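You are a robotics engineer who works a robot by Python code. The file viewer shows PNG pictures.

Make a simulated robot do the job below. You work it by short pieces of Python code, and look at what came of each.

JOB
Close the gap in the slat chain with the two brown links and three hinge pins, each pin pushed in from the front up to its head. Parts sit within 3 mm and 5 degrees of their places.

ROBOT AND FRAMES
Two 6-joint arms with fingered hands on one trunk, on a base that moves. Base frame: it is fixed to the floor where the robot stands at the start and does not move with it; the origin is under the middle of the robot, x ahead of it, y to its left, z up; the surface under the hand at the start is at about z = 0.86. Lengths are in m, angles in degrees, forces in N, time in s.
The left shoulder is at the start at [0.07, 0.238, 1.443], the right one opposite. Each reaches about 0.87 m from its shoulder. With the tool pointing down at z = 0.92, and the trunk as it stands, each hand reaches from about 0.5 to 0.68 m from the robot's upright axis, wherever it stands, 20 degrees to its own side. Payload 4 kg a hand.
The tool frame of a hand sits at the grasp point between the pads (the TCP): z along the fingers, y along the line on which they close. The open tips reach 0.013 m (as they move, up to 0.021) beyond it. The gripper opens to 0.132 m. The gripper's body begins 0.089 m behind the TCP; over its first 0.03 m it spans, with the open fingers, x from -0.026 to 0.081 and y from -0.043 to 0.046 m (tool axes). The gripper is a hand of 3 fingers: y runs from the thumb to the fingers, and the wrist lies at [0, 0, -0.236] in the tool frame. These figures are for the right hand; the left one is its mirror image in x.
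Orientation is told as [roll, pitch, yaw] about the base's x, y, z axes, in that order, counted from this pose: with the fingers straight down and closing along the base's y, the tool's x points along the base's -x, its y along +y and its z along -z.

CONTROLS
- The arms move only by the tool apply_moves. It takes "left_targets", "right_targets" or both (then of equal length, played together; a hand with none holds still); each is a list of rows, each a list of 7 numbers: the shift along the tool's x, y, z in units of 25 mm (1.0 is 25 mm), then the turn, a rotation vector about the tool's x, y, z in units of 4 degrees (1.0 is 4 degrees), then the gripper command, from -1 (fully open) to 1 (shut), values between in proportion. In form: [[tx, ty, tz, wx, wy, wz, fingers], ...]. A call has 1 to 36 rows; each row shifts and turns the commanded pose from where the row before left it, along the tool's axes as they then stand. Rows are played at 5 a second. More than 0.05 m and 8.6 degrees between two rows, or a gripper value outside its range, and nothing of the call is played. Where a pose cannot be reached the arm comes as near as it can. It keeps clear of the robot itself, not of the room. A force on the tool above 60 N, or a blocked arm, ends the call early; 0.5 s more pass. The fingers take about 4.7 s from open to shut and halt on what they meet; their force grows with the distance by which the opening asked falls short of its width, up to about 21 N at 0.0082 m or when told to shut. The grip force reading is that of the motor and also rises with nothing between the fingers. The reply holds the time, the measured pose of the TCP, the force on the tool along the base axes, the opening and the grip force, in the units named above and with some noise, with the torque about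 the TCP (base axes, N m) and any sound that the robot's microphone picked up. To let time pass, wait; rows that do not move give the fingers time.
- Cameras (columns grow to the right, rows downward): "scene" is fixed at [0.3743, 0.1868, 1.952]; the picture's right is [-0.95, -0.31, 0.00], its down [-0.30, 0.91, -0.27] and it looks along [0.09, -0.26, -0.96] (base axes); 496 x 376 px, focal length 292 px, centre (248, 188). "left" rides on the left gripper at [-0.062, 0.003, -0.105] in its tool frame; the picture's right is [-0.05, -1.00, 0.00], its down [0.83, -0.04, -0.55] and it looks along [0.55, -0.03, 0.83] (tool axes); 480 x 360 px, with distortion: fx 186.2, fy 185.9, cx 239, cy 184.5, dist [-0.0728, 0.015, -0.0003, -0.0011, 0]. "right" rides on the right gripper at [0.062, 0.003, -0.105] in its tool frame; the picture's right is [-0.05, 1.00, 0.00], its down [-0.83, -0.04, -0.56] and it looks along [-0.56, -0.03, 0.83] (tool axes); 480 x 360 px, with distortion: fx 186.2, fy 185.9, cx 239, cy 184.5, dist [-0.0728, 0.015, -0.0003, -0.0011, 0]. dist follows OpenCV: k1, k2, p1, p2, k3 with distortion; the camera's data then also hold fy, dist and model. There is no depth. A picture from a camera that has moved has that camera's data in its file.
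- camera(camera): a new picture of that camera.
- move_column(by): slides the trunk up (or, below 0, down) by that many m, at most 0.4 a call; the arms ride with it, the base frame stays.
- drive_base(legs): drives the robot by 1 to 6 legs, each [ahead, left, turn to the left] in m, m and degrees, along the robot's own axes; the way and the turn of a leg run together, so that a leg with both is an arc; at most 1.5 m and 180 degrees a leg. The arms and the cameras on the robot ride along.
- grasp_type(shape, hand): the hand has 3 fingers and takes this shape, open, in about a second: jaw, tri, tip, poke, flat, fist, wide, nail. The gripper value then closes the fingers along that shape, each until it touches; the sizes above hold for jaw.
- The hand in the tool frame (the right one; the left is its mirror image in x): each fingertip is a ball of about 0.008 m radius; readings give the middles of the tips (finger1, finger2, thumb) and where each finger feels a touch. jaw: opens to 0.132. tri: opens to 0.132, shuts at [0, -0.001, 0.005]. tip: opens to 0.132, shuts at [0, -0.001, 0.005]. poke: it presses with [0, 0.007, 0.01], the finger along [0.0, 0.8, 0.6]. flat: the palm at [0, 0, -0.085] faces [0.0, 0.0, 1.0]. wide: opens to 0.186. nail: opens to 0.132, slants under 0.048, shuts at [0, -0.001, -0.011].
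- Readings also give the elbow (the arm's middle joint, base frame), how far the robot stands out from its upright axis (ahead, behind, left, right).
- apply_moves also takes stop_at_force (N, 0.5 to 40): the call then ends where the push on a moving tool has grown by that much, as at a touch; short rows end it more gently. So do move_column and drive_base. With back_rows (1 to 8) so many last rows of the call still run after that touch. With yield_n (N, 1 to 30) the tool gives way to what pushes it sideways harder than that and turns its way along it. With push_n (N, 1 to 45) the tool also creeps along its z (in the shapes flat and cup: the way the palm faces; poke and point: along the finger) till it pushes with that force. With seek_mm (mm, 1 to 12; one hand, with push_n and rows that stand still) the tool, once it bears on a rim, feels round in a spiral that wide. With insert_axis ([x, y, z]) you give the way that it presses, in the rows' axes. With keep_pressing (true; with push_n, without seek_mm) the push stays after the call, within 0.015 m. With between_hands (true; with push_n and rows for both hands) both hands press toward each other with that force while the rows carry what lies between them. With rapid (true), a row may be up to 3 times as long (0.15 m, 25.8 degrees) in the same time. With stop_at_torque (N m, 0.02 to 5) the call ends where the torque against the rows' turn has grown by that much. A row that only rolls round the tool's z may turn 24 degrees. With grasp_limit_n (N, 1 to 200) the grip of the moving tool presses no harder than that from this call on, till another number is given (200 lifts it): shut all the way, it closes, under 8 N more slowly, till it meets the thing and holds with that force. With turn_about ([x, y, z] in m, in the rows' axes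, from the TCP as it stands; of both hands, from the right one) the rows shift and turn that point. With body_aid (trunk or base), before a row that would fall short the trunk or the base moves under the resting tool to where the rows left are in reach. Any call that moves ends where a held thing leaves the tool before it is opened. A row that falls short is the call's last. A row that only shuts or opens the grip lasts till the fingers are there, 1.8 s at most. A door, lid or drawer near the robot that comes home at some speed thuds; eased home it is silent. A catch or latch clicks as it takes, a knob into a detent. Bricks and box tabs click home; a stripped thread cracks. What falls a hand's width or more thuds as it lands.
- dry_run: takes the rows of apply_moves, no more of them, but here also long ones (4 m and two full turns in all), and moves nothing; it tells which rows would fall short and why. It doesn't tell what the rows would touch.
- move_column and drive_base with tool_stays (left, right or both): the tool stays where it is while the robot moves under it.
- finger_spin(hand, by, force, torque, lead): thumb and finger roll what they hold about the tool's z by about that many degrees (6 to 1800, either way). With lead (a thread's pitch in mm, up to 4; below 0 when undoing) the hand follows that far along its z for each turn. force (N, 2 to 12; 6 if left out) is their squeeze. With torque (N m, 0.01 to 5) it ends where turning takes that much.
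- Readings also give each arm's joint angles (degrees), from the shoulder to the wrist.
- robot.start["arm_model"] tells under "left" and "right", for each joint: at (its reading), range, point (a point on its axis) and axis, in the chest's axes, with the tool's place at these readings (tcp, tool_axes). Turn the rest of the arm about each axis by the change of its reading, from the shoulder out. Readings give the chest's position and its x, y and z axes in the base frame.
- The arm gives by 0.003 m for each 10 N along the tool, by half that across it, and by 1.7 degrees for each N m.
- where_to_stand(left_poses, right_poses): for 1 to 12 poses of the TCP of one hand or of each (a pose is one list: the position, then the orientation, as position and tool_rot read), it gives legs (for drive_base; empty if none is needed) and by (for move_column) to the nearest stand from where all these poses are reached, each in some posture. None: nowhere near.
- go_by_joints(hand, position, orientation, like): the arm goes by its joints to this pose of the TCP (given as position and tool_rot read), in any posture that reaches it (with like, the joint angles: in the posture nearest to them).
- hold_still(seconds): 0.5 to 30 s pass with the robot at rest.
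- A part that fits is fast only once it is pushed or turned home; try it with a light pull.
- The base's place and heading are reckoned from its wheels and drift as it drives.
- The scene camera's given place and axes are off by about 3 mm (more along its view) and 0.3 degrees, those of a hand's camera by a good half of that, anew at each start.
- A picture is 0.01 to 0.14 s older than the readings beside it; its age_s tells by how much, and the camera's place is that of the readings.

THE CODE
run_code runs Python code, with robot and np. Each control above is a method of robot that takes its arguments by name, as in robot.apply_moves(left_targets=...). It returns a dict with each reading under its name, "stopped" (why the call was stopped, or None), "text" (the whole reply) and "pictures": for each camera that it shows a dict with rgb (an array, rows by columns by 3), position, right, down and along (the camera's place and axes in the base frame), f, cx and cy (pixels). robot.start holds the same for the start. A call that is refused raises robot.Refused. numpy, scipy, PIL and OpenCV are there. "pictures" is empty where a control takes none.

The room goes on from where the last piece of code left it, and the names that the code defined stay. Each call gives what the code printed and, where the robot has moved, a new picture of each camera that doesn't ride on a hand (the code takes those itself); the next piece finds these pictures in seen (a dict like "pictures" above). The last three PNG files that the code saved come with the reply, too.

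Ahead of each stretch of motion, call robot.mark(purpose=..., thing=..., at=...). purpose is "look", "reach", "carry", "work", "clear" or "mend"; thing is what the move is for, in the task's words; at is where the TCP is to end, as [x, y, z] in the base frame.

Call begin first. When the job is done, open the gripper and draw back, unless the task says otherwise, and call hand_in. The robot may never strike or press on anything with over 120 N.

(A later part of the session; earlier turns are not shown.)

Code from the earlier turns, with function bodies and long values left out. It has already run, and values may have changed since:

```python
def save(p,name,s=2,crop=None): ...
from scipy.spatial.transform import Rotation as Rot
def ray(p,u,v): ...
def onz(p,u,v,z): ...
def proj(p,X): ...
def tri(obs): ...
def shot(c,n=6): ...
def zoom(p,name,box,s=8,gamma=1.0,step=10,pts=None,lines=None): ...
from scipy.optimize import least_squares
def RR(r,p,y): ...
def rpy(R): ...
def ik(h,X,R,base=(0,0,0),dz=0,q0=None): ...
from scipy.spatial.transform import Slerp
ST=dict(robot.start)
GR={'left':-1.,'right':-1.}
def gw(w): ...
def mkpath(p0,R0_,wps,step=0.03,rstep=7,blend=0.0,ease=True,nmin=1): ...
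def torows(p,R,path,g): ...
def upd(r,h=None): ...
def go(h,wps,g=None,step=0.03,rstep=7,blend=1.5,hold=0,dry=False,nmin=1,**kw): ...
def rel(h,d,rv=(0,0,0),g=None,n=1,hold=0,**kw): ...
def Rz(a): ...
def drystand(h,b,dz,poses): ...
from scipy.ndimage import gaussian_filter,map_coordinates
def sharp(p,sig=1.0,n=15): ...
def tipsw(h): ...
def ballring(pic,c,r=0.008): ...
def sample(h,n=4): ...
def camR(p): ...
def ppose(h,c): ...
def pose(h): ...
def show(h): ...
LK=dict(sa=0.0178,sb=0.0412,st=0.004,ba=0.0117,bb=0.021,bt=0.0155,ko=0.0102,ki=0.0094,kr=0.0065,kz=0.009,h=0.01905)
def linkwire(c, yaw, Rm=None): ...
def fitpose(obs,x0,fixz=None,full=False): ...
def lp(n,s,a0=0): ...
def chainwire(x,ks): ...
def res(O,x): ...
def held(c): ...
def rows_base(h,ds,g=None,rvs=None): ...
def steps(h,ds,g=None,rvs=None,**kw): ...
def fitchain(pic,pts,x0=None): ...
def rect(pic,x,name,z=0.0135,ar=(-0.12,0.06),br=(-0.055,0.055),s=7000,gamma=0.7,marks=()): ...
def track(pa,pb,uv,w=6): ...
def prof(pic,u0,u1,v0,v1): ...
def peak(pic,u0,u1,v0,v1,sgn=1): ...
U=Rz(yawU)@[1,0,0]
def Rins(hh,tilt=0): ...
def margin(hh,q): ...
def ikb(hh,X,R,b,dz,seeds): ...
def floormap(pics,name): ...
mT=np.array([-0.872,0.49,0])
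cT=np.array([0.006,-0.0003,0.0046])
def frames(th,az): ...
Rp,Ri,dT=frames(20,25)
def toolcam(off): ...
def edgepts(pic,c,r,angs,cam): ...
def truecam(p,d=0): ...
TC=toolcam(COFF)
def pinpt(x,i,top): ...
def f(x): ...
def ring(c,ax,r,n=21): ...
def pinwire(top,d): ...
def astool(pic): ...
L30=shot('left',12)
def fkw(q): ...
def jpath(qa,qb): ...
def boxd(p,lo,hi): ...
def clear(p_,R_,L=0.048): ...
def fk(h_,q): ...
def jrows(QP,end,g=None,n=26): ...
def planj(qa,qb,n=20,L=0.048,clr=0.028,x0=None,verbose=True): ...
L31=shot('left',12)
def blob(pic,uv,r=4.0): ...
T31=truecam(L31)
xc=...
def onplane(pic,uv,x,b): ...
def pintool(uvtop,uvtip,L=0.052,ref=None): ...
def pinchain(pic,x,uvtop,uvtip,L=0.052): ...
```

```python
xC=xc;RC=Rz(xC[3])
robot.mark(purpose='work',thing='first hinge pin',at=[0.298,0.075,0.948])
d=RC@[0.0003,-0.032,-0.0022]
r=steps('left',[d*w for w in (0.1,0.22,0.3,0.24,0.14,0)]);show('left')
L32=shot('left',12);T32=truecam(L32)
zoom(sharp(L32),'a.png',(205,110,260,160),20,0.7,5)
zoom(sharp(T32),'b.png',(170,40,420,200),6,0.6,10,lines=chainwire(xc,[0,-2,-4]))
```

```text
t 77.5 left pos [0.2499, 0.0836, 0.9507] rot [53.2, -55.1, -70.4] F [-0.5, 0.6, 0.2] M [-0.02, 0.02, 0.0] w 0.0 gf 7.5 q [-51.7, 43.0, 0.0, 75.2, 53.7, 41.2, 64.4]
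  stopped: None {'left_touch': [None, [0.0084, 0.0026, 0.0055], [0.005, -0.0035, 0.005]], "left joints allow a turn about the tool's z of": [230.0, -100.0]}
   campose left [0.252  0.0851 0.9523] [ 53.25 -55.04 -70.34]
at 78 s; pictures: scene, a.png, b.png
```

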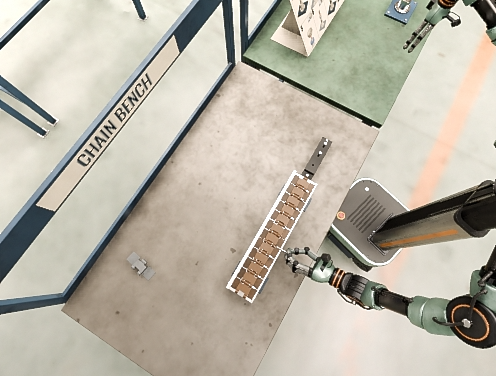

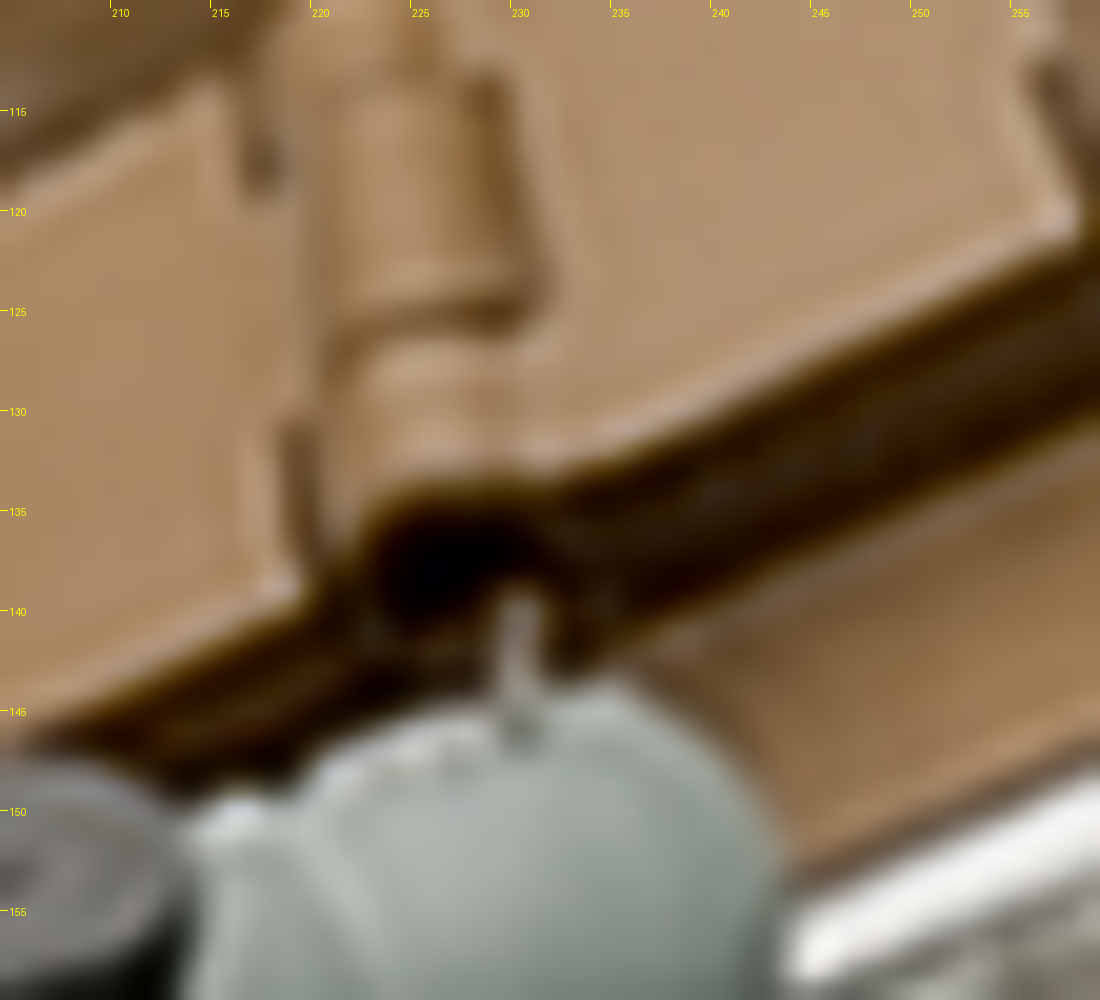

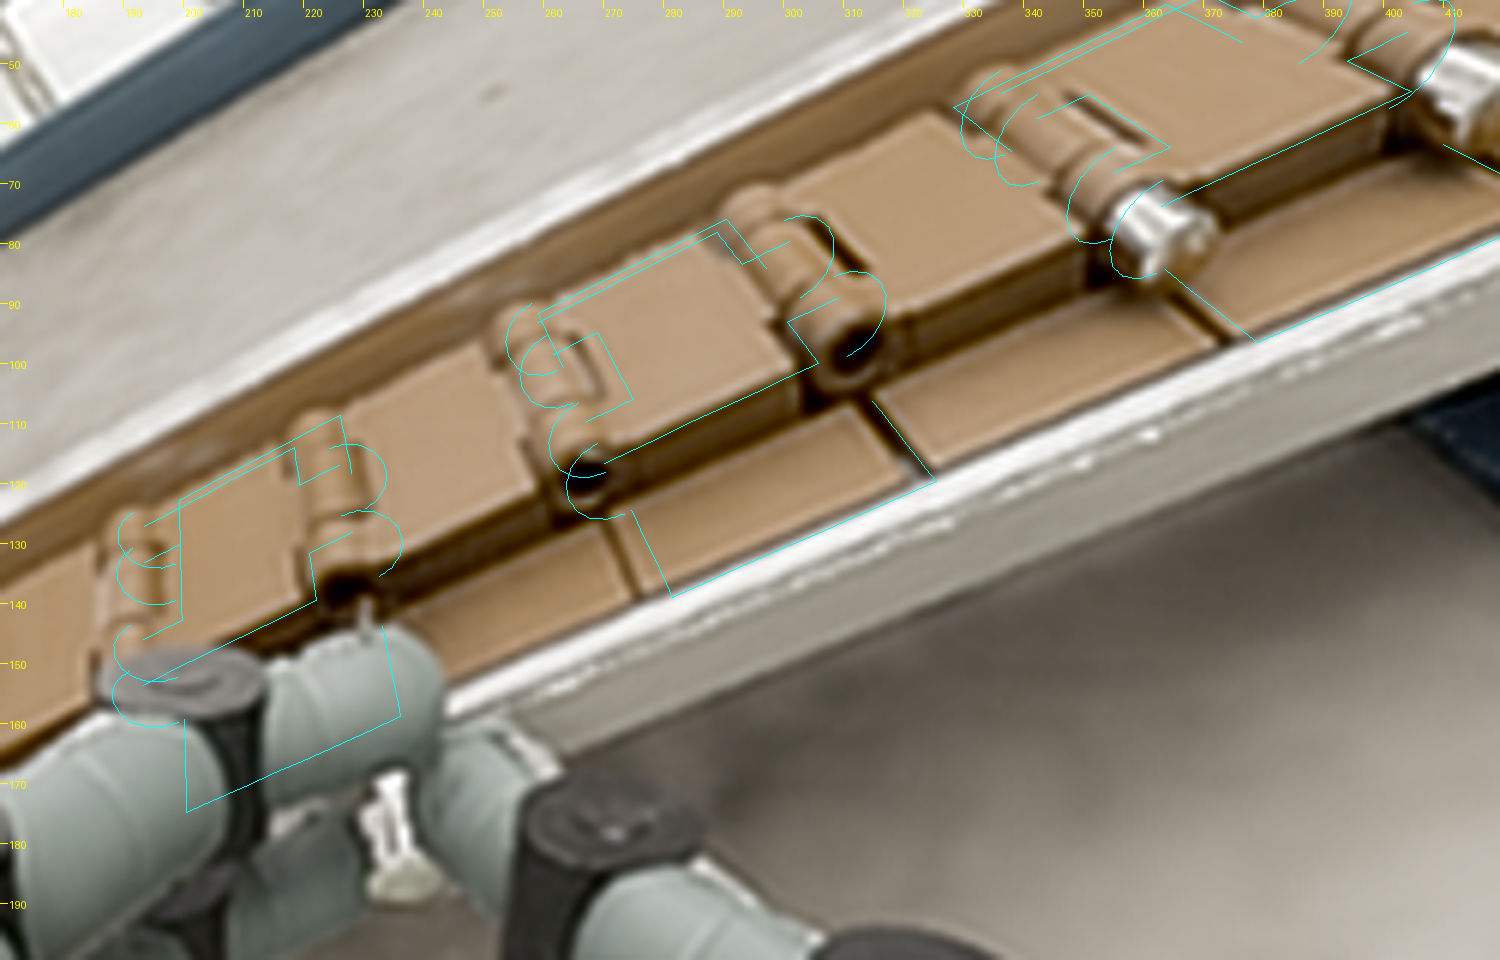

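```python
xc=fitchain(T32,[('gap',1,-1.958,(276.2,139.3)),('gap',1,-3.974,(323.7,118.7)),('gap',1,-6,(374.5,96.8)),('body-',1,1,(219.5,139.3)),('body-',1,-0.97,(258.7,121)),('body-',1,-2.95,(302.7,100)),('body-',1,-5,(350.5,77.8)),('body-',1,-7,(401.5,55)),('body-',-1,-5,(324.3,58)),('body-',-1,-2.95,(286,78)),('body-',-1,-0.97,(250,96.3))])
for q in [(227.7,138.4),(267.3,119.2),(311.6,98.3)]: print('hole',onplane(T32,q,xc,0.0215)*1000)
_=pinchain(L32,xc,(237,186.2),(229,138.5))
top,tip=pintool((237,186.2),(229,138.5));print(top,tip,(tip-top)/0.052,dT)
zoom(sharp(L32),'a.png',(210,120,290,200),14,0.45,5)
```

```text
fit [ 0.327   0.0739  0.9308 78.0372] 0.49
hole [ 0.8644 21.5    10.9825]
hole [-36.9565  21.5     11.2879]
hole [-75.3687  21.5     11.4764]
top [-0.909  78.8075 14.6039] tip [-1.406  26.8113 14.2225]
[ 0.0084 -0.0005 -0.0005] [-0.0072  0.0075  0.0485] [-0.2991  0.1533  0.9418] [-0.2982  0.1676  0.9397]
at 78 s; pictures: a.png
```

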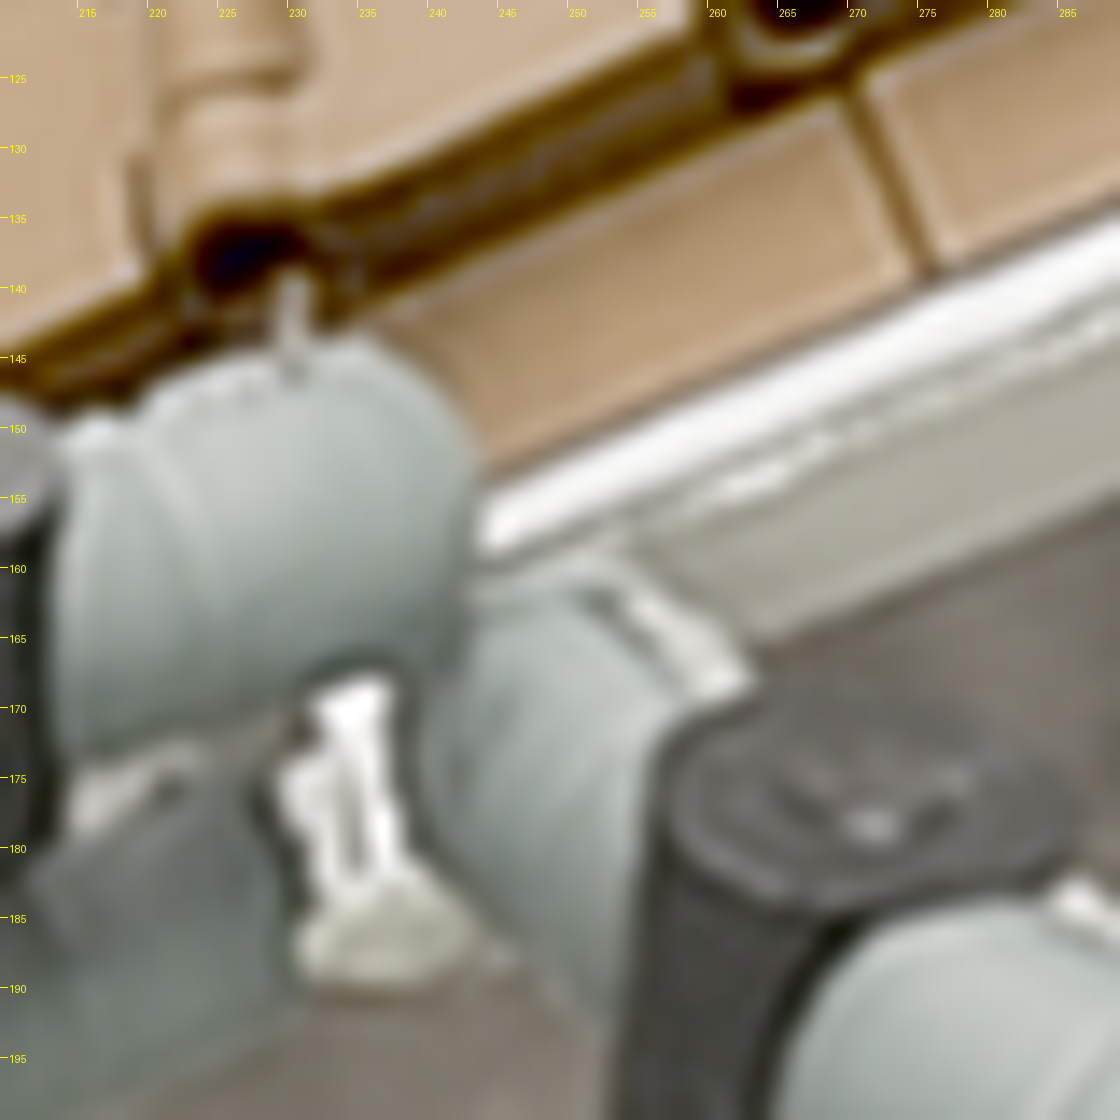

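```python
d=RC@[0.0019,-0.003,-0.0028]
r=steps('left',[d*w for w in (0.5,0.5,0,0)]);show('left')
L33=shot('left',12);T33=truecam(L33)
def refpts():
    # textured sample points on the known faces of the chain, right of the fingers
    o=[]
    for a in np.arange(-0.175,-0.012,0.0008):
        o+=[[a,b,LK['bt']] for b in np.arange(-0.024,0.021,0.0016)]+[[a,LK['bb'],z] for z in np.arange(0.004,0.0135,0.001)]+[[a,b,0.004] for b in np.arange(0.021,0.046,0.0012)]
    return np.array(o)
RP=refpts()
def align(pa,xa,pb,x0=None,shift=0.0):
    # chain pose in picture pb, from its pose xa in picture pa (photometric)
    M=RP+[shift,0,0];ua=proj(pa,M@Rz(xa[3]).T+xa[:3]);x=np.array(xa if x0 is None else x0,float)
    okf=lambda u:(u[:,0]>3)&(u[:,0]<476)&(u[:,1]>3)&(u[:,1]<350)&~((u[:,0]<250)&(u[:,1]>134))&~((u[:,0]<300)&(u[:,1]>155))
    ok=okf(ua)&okf(proj(pb,M@Rz(x[3]).T+x[:3]));M=M[ok];ua=ua[ok]
    for sg in (2.5,0.6):
        ga=gaussian_filter(np.sqrt(pa['rgb'].mean(2)),sg);gb=gaussian_filter(np.sqrt(pb['rgb'].mean(2)),sg)
        va=map_coordinates(ga,[ua[:,1],ua[:,0]],order=1)
        def f(y):
            u=proj(pb,M@Rz(y[3]).T+y[:3]*1e-3);return map_coordinates(gb,[u[:,1],u[:,0]],order=1)*y[4]-va
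        s=least_squares(f,np.r_[x[:3]*1e3,x[3],1],loss='soft_l1',f_scale=0.3);x=np.r_[s.x[:3]*1e-3,s.x[3]]
    print('align',x,s.fun.std().round(2));return x
x31=xC.copy();x32=xc.copy()
xa=align(T31,x31,T32);pinchain(L32,xa,(237,186.2),(229,138.5))
x33=align(T32,x32,T33);_=pinchain(L33,x33,(237,186.2),(229,138.5))
zoom(sharp(L33),'a.png',(205,110,285,200),13,0.5,5)
```

```text
t 78.4 left pos [0.2526, 0.0863, 0.9476] rot [53.2, -55.1, -70.4] F [0.3, -0.1, 0.3] M [0.01, -0.02, 0.03] w 0.0 gf 5.9 q [-50.4, 42.6, 0.0, 73.6, 51.9, 41.0, 65.9]
  stopped: None {'left_mean force': [0.34, -0.26, -0.1], 'left_touch': [None, [0.0091, 0.004, 0.0058], [0.0048, -0.0037, 0.0046]], 'right_mean force': [0.08, 0.21, -0.48], "left joints allow a turn about the tool's z of": [240.0, -100.0]}
   campose left [0.254  0.0869 0.9464] [ 53.11 -54.91 -70.35]
align [ 0.328   0.0736  0.931  77.8171] 0.49
top [-1.0989 79.7939 14.4096] tip [-1.3962 27.7961 14.0282]
align [ 0.3262  0.0734  0.9283 77.7774] 0.34
top [ 1.5262 76.432  11.1396] tip [ 1.1423 24.4359 10.6304]
at 78 s; pictures: scene, a.png
```

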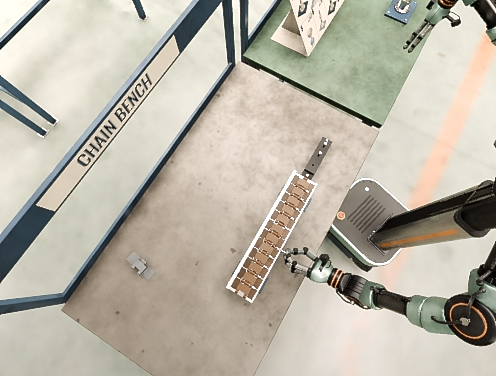

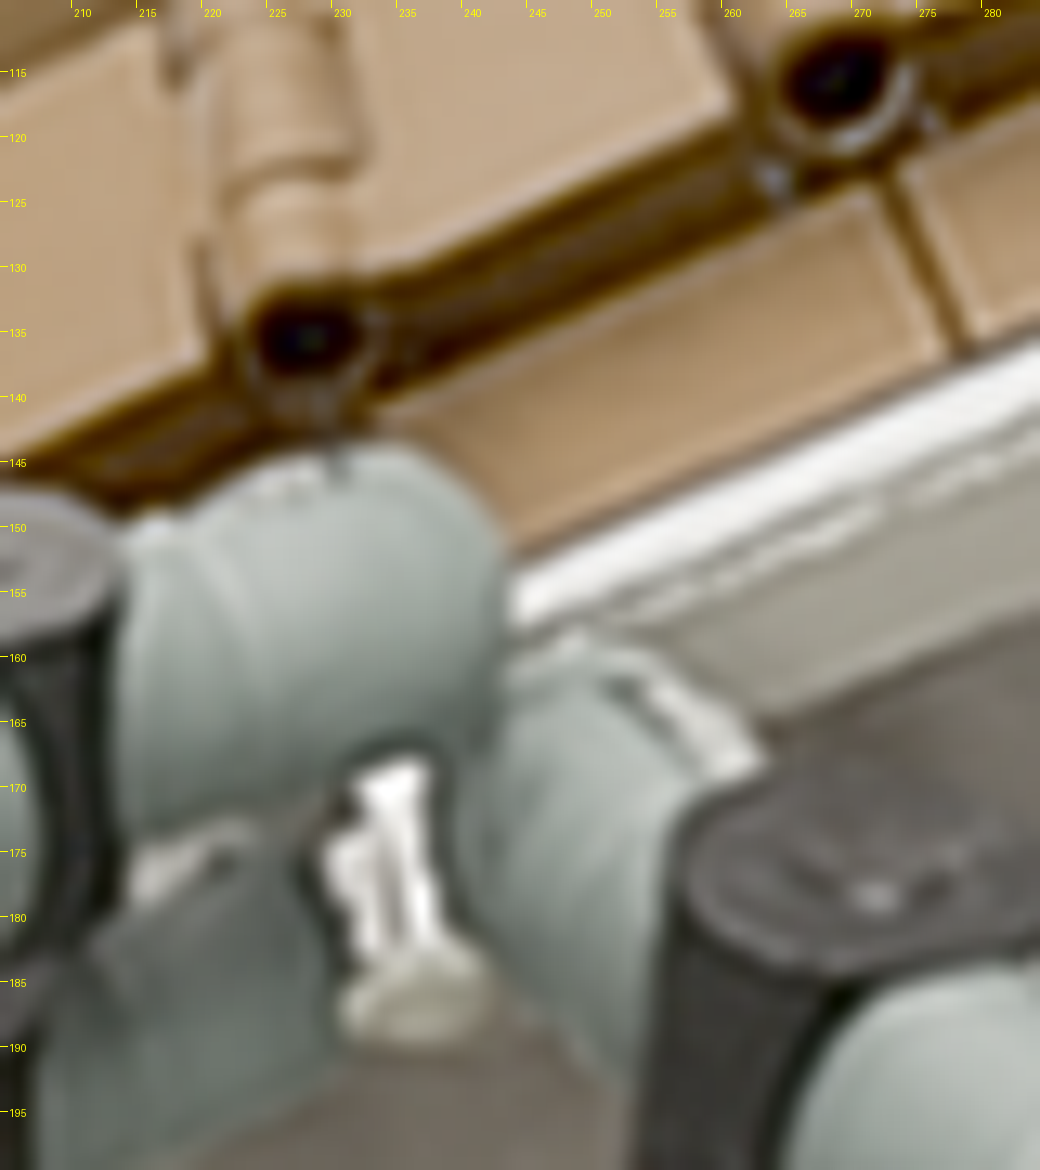

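```python
r=steps('left',[RC@[-0.0003,-0.001,0.0007]]+[RC@[0,-0.001,0]]*5+[RC@[0,-0.0015,0]]*4,stop_at_force=1.5);show('left')
L34=shot('left',12);T34=truecam(L34)
x34=align(T32,x32,T34);_=pinchain(L34,x34,(237,186.2),(229,138.5))
zoom(sharp(L34),'a.png',(205,110,285,200),13,0.5,5)
```

```text
t 80.7 left pos [0.2643, 0.0823, 0.9477] rot [53.1, -55.1, -70.5] F [0.1, 0.4, -0.8] M [-0.01, 0.0, 0.0] w 0.0 gf 7.5 q [-49.2, 43.1, 0.0, 73.5, 52.2, 39.7, 65.8]
  stopped: None {'left_touch': [None, [0.009, 0.0037, 0.0063], [0.0053, -0.0041, 0.0051]], "left joints allow a turn about the tool's z of": [240.0, -100.0]}
   campose left [0.2659 0.0834 0.9482] [ 53.32 -55.1  -70.52]
align [ 0.3265  0.0727  0.9297 77.8724] 0.44
top [ 1.3795 64.5228 11.5568] tip [ 0.9185 12.5259 11.2322]
at 81 s; pictures: scene, a.png
```

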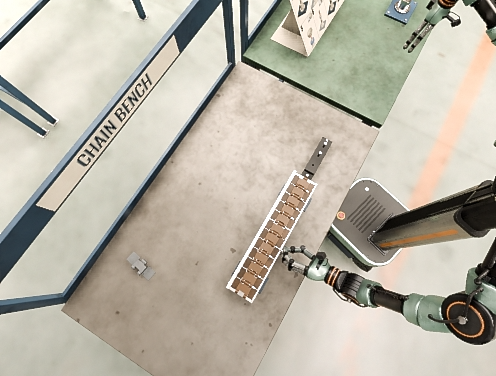

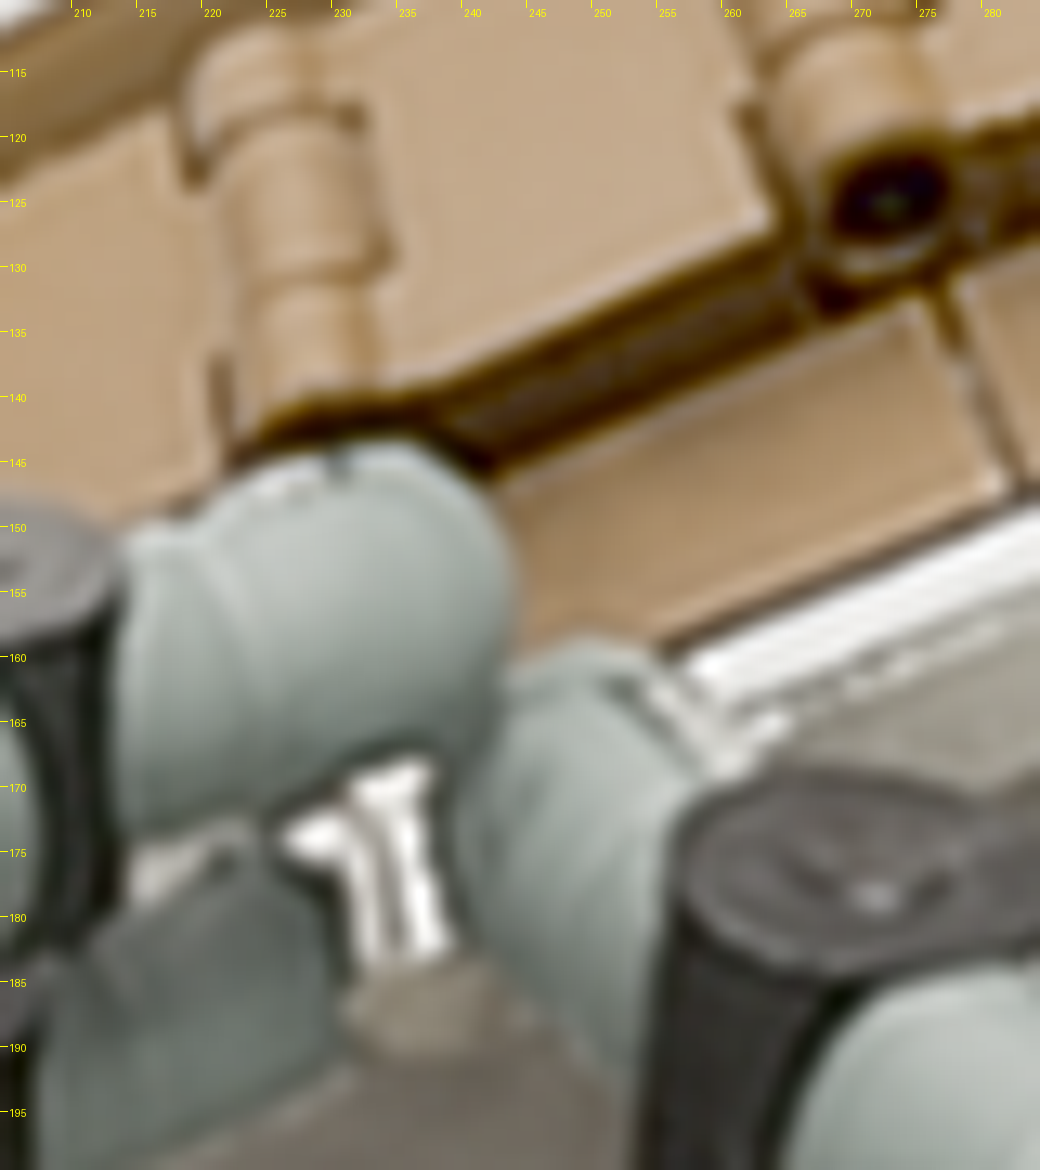

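```python
def tipschain(pic,x):
    p,R=ppose('left',pic);T=(np.array(ST['left_fingertips'])@R.T+p-x[:3])@Rz(x[3])*1000;print('tips f1,f2,thumb',T.round(1).tolist());return T
tipschain(L34,x34)
r=steps('left',[RC@[-0.0007,-0.0015,0.0003]]+[RC@[0,-0.0015,0]]*4+[RC@[0,-0.002,0]]*10,stop_at_force=3);show('left')
L35=shot('left',12);T35=truecam(L35)
x35=align(T34,x34,T35);_=pinchain(L35,x35,(237,186.2),(229,138.5));tipschain(L35,x35)
zoom(sharp(L35),'a.png',(185,110,305,210),11,0.6,5)
```

```text
tips f1,f2,thumb [[-4.4, 54.0, 29.9], [12.1, 57.7, 11.0], [-9.2, 58.7, 12.9]]
t 83.5 left pos [0.2818, 0.0783, 0.9486] rot [53.1, -55.1, -70.5] F [0.0, 0.2, 0.4] M [0.02, -0.01, -0.02] w 0.0 gf 7.0 q [-47.2, 43.7, 0.0, 73.2, 52.3, 37.9, 65.8]
  stopped: stopped in row 11 (left hand): the force on the tool changed by as much as was asked; the commanded pose now lies on the row's line, as far along as the tool got {'left_touch': [None, [0.0105, 0.0051, 0.0058], [0.0053, -0.005, 0.0047]], "left joints allow a turn about the tool's z of": [240.0, -100.0], 'stopped in row 11 (left hand)': "the force on the tool changed by as much as was asked; the commanded pose now lies on the row's line, as far along as the tool got"}
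   campose left [0.2823 0.0783 0.9485] [ 53.06 -55.09 -70.26]
align [ 0.3261  0.0716  0.9291 78.0242] 0.42
top [ 1.1013 47.2991 12.4573] tip [ 0.5401 -4.696  12.0124]
tips f1,f2,thumb [[-4.7, 36.8, 30.8], [11.8, 40.4, 11.9], [-9.5, 41.5, 13.8]]
at 84 s; pictures: scene, a.png
```

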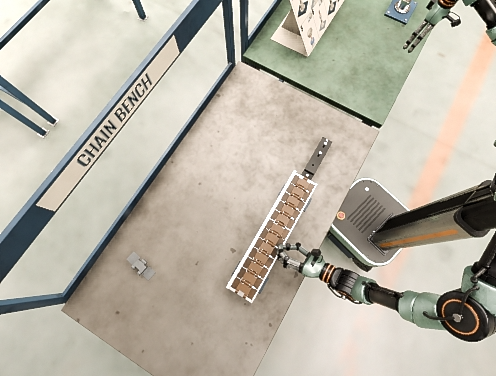

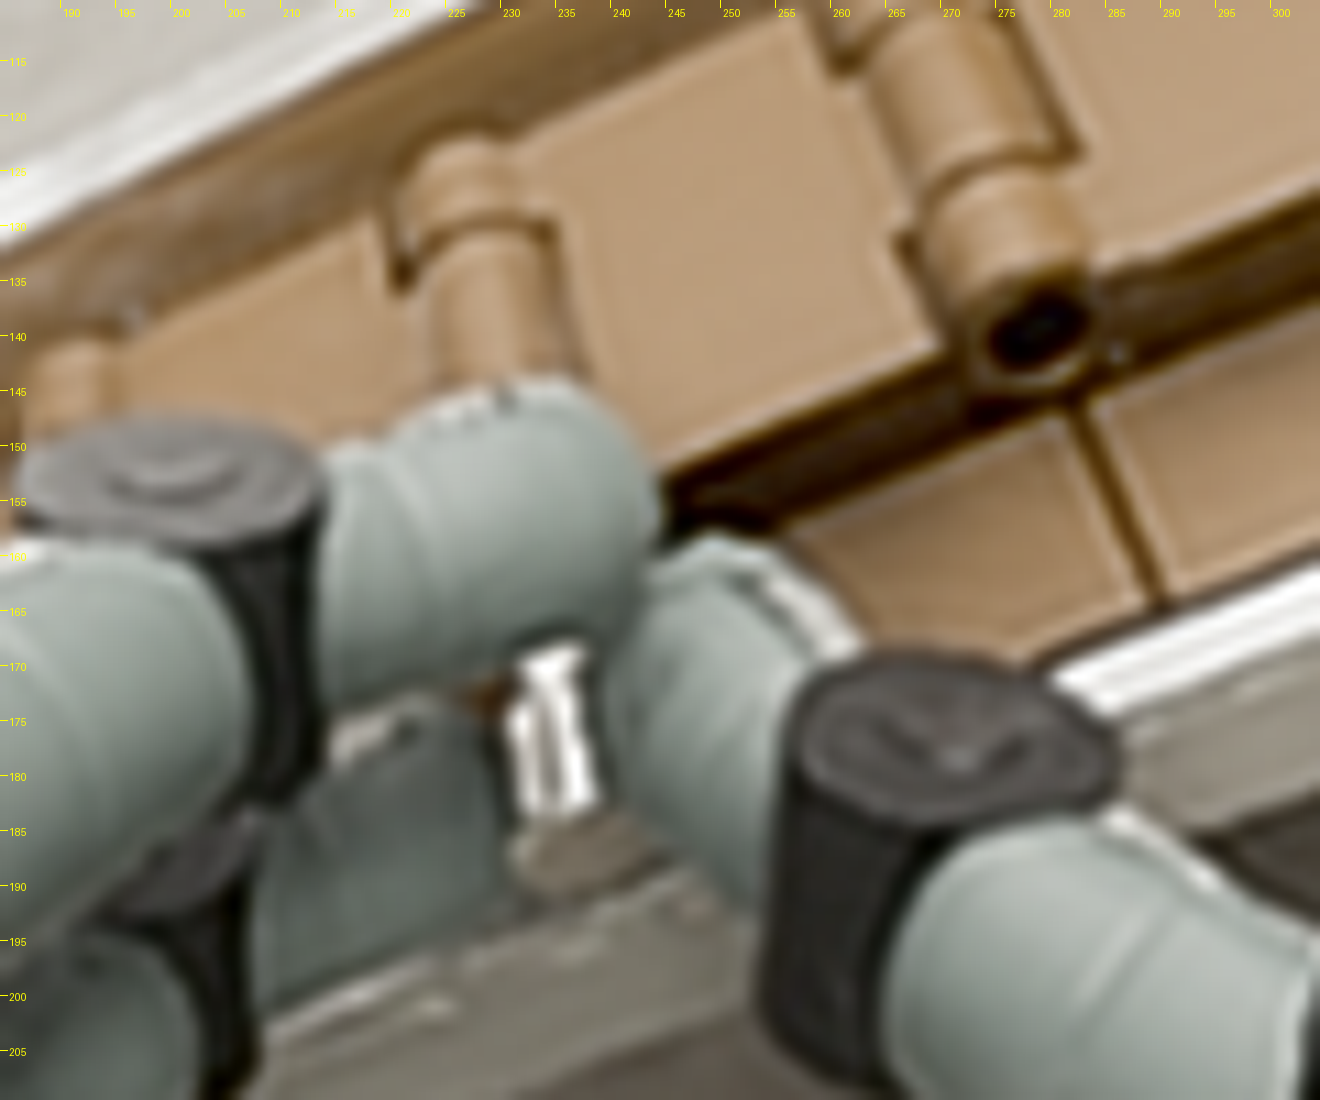

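```python
r=steps('left',[RC@[-0.0003,-0.001,-0.0006],RC@[0,-0.001,0],RC@[0,-0.001,0]]+[[0,0,0]]*4);show('left')
L36=shot('left',12);T36=truecam(L36)
x36=align(T35,x35,T36);_=pinchain(L36,x36,(237,186.2),(229,138.5));tipschain(L36,x36)
zoom(sharp(L36),'a.png',(185,110,305,210),11,0.6,5)
```

```text
t 85.0 left pos [0.2846, 0.0761, 0.9481] rot [53.2, -55.1, -70.3] F [1.2, 0.2, 1.2] M [-0.01, -0.01, -0.02] w 0.0 gf 3.5 q [-46.9, 43.6, 0.0, 73.2, 52.4, 37.5, 65.6]
  stopped: None {'left_mean force': [-0.72, 0.7, 1.99], 'left_touch': [None, [0.0086, 0.0049, 0.0068], [0.0053, -0.0067, 0.006]], 'right_mean force': [0.12, 0.26, 0.2], "left joints allow a turn about the tool's z of": [240.0, -100.0]}
   campose left [0.2829 0.0775 0.9488] [ 52.91 -55.05 -70.18]
align [ 0.3244  0.0723  0.9291 77.9193] 0.34
top [ 0.0893 44.716  12.7646] tip [-0.4077 -7.279  12.2353]
tips f1,f2,thumb [[-4.6, 33.4, 30.5], [10.8, 37.9, 12.2], [-10.5, 38.9, 14.1]]
at 85 s; pictures: scene, a.png
```

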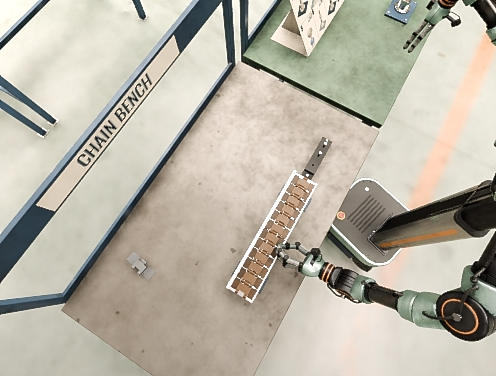

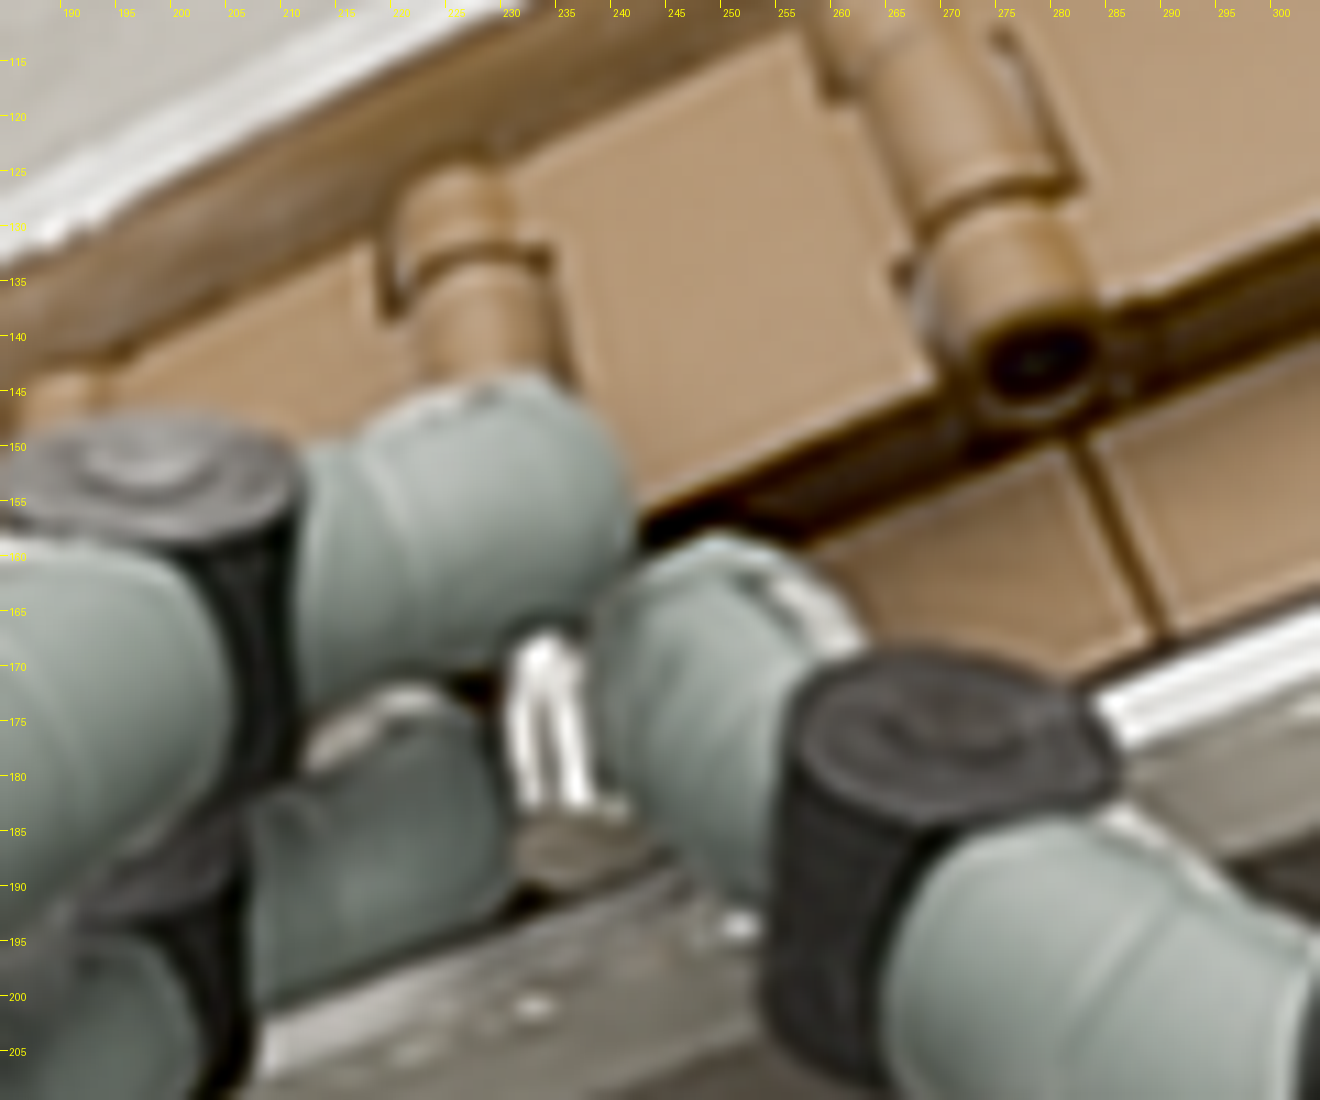

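```python
F2T=np.array([0.012,0.014,0.005])
def topush(pic,x,btop,a=0.0):
    p,R=ppose('left',pic);Rc=Rz(x[3]);f0=p+R@F2T
    R1=Rot.from_rotvec(-U*np.radians(15)).as_matrix()@R
    if (R1@[0,-1,0])[2]<(R@[0,-1,0])[2]: R1=Rot.from_rotvec(U*np.radians(15)).as_matrix()@R
    sl=Slerp([0,1],Rot.from_matrix([R,R1]));c0=(f0-x[:3])@Rc;bb=btop+0.014
    W=[(c0+[0,0,0.001],0),(c0+[0,0.002,0.003],0),([c0[0],(c0[1]+bb)/2,c0[2]+0.003],0.25),([c0[0]-0.002,bb-0.001,c0[2]+0.002],0.55),([a+0.006,bb+0.001,0.015],0.85),([a,bb,0.0138],1),([a,bb-0.001,0.0138],1)]
    path=[(x[:3]+Rc@np.array(c)-sl(t).as_matrix()@F2T,sl(t).as_matrix()) for c,t in W]
    GR['left']=gw(0.012)
    return torows(p,R,path,GR['left'])
rows=topush(L36,x36,0.0447,0.0);print(np.round(rows,2))
r=upd(robot.apply_moves(left_targets=rows),'left');print(r['left_fingertips'])
L37=shot('left',12);T37=truecam(L37)
x37=align(T34,x34,T37);tipschain(L37,x37)
def headwire(x,a,btop): return pinwire(x[:3]+Rz(x[3])@[a,btop,0.0105],Rz(x[3])@[0,-1,0])[:2]
zoom(sharp(T37),'a.png',(175,100,305,210),10,0.6,5,lines=headwire(x37,0,0.0447))
```

```text
[[-0.03  0.02 -0.01 -0.    0.   -0.    0.82]
 [-0.04  0.02 -0.1   0.    0.    0.    0.82]
 [ 0.07 -0.02 -0.32  0.29 -0.15 -0.88  0.82]
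 [ 0.07 -0.11 -0.35  0.34 -0.18 -1.06  0.82]
 [-0.05 -0.23 -0.06  0.34 -0.18 -1.06  0.82]
 [-0.06 -0.21  0.06  0.17 -0.09 -0.53  0.82]
 [-0.01  0.01  0.04  0.    0.    0.    0.82]]
t 87.6 left pos [0.2627, 0.0694, 0.9517] rot [33.2, -66.3, -52.9] F [-0.1, 0.4, -0.5] M [-0.02, 0.01, 0.01] w 0.0123 gf 0.1 q [-49.0, 43.7, 0.0, 72.2, 43.6, 41.4, 87.2]
  stopped: None {"left joints allow a turn about the tool's z of": [260.0, -80.0]}
[[-0.0124, 0.0131, 0.0049], [0.0115, 0.0139, 0.0043], [-0.0008, -0.0164, 0.0044]]
align [ 0.3264  0.07    0.9284 77.9999] 0.47
tips f1,f2,thumb [[-6.3, 50.8, 34.5], [0.8, 58.4, 13.0], [-31.5, 59.8, 17.6]]
at 88 s; pictures: scene, a.png
```

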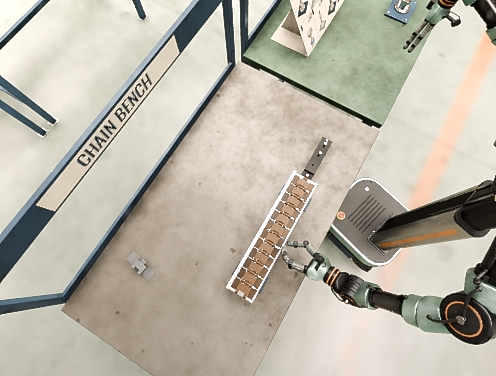

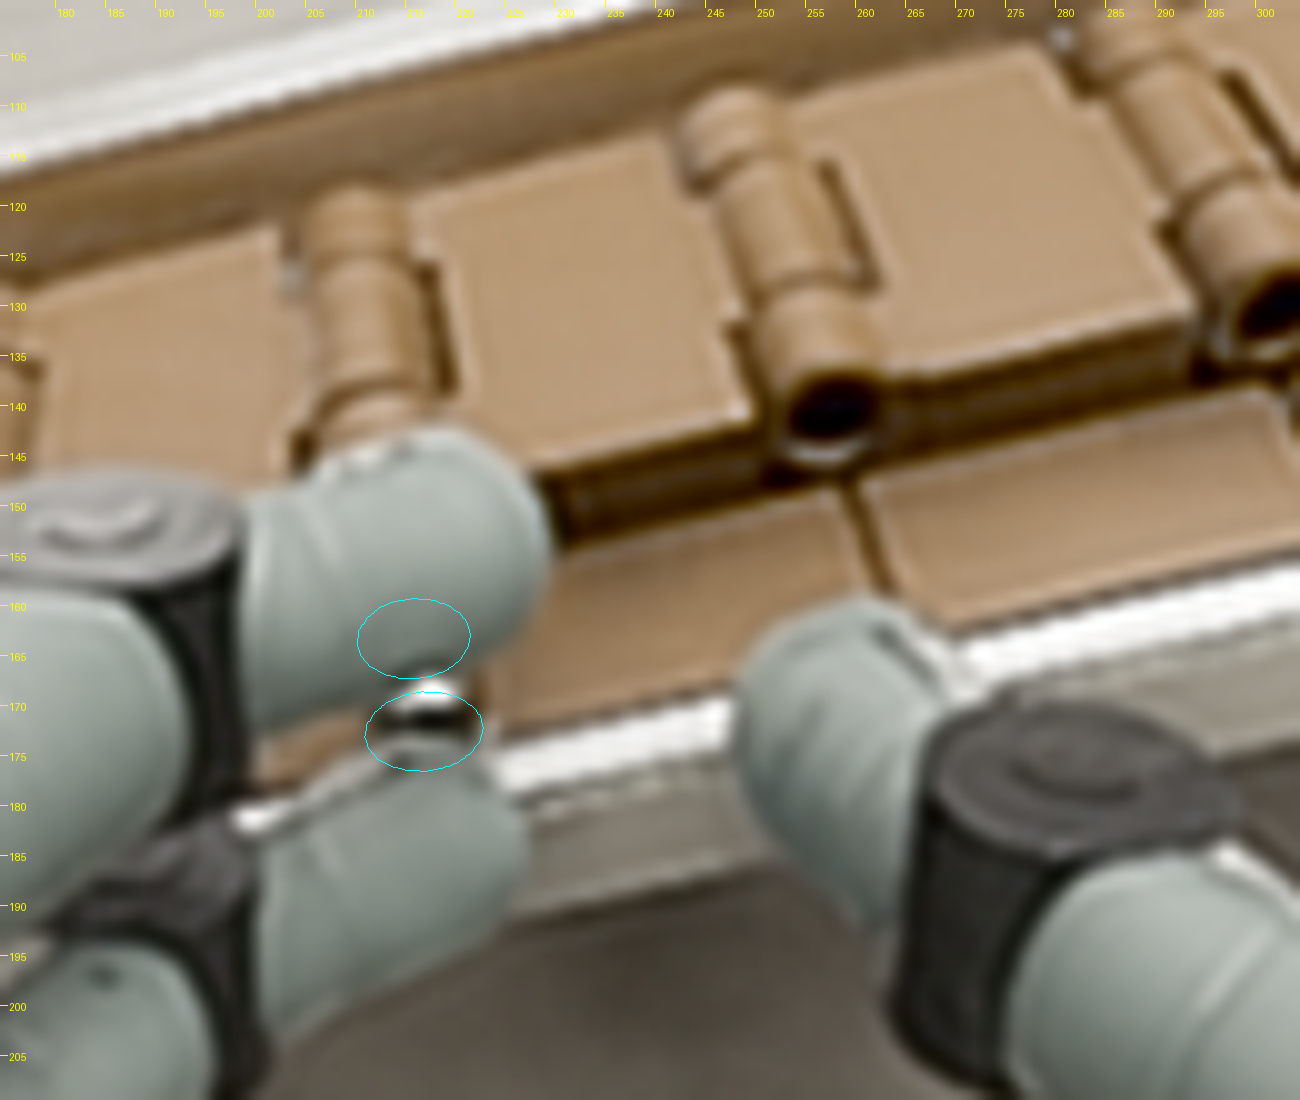

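```python
r=steps('left',[RC@[-0.0008,-0.002,0.0003]]+[RC@[0,-0.002,0]]*6+[RC@[0,-0.001,0]]*8,stop_at_force=7);show('left');print(r['left_fingertips'])
L38=shot('left',12);T38=truecam(L38)
x38=align(T37,x37,T38);tipschain(L38,x38)
zoom(sharp(T38),'a.png',(175,110,305,220),10,0.6,5,lines=headwire(x38,0,0.031)[:1])
```

```text
t 91.1 left pos [0.2833, 0.0638, 0.9514] rot [33.3, -66.3, -53.2] F [-2.0, 0.6, 0.0] M [0.03, -0.02, 0.03] w 0.0123 gf 0.1 q [-46.6, 44.3, 0.0, 72.0, 43.5, 39.1, 87.5]
  stopped: None {'left_touch': [None, [0.0103, 0.0123, 0.0128], None], "left joints allow a turn about the tool's z of": [260.0, -80.0]}
   campose left [0.2826 0.0634 0.9521] [ 33.31 -66.23 -53.17]
[[-0.0124, 0.0131, 0.0049], [0.0115, 0.0117, 0.005], [-0.0008, -0.0164, 0.0044]]
align [ 0.3264  0.071   0.9287 77.8584] 0.48
tips f1,f2,thumb [[-7.7, 30.6, 36.0], [-2.8, 38.0, 13.8], [-33.0, 39.6, 19.0]]
at 91 s; pictures: scene, a.png
```

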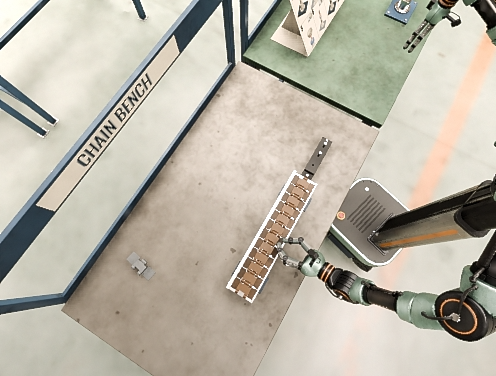

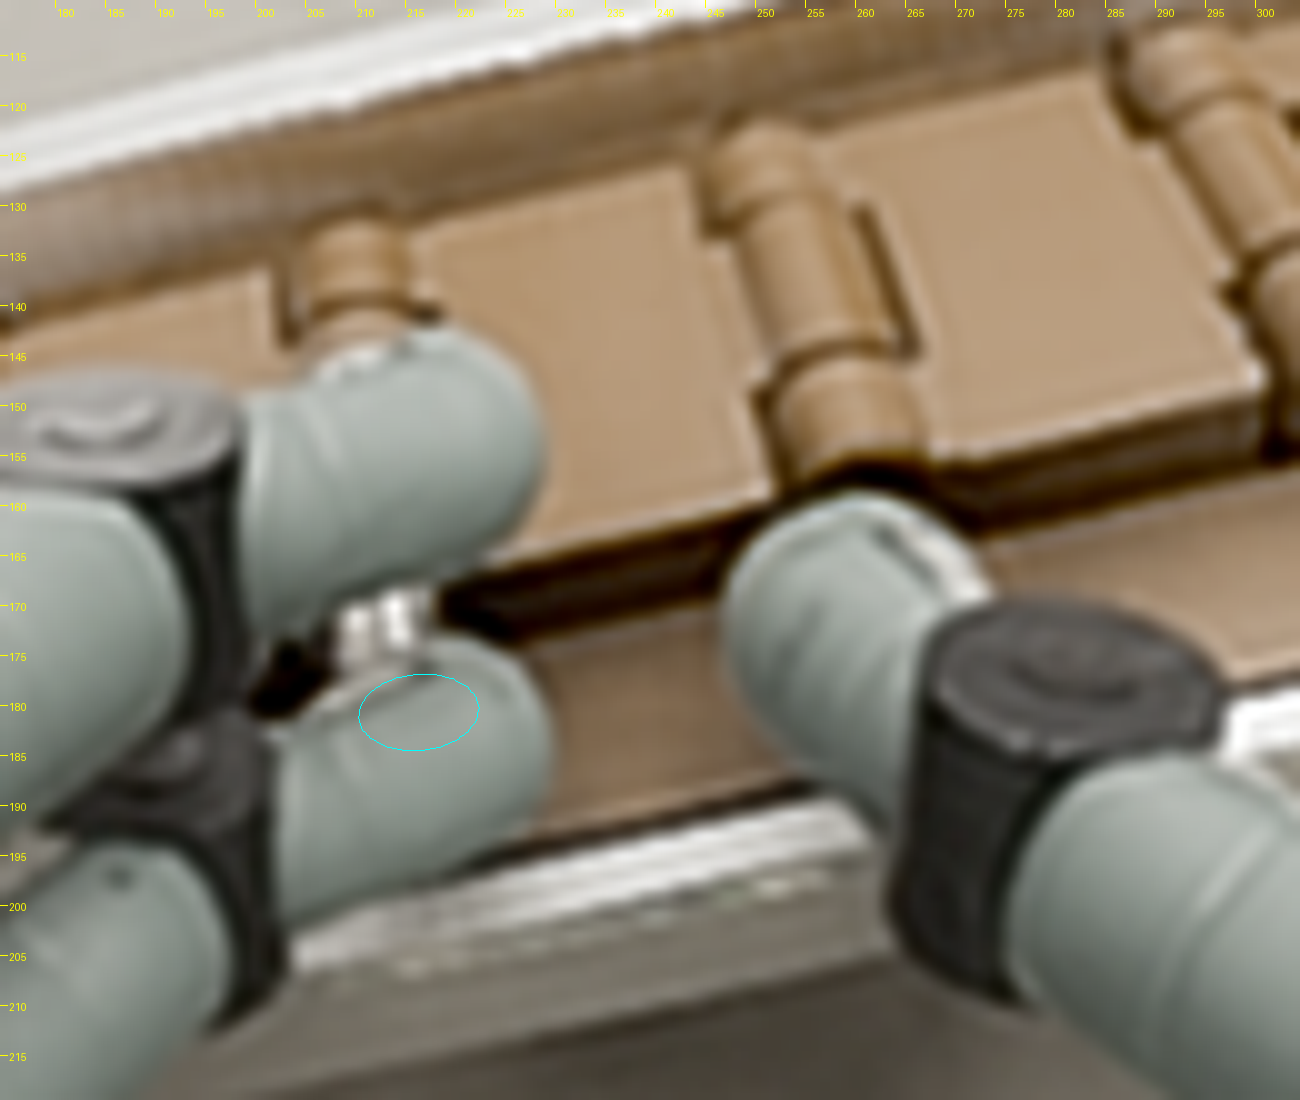

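```python
r=steps('left',[RC@[0.0012,-0.0005,-0.0002],RC@[0.0012,-0.001,0],RC@[0.0005,-0.0007,0]]+[[0,0,0]]*3);show('left');print(r['left_fingertips'])
L39=shot('left',12);T39=truecam(L39)
x39=align(T38,x38,T39);tipschain(L39,x39)
zoom(sharp(T39),'a.png',(175,110,305,220),10,0.6,5,lines=headwire(x39,0,0.031)[:1])
```

```text
t 92.8 left pos [0.284, 0.0654, 0.9535] rot [33.0, -66.4, -53.1] F [-6.0, -1.8, 0.6] M [0.0, 0.08, 0.02] w 0.0123 gf 0.1 q [-46.4, 44.5, 0.0, 71.5, 43.0, 39.2, 88.4]
  stopped: None {'left_mean force': [-5.12, -1.88, 1.39], 'left_touch': [None, [0.0102, 0.0122, 0.0122], None], 'right_mean force': [-0.12, -0.09, -0.06], "left joints allow a turn about the tool's z of": [260.0, -80.0]}
   campose left [0.2835 0.0651 0.9523] [ 32.98 -66.33 -52.89]
[[-0.0124, 0.0131, 0.0049], [0.0119, 0.0126, 0.0035], [-0.0008, -0.0164, 0.0044]]
align [ 0.3261  0.0707  0.9284 77.9476] 0.36
tips f1,f2,thumb [[-5.5, 29.9, 36.5], [0.5, 38.6, 14.6], [-30.8, 38.9, 19.6]]
at 93 s; pictures: scene, a.png
```

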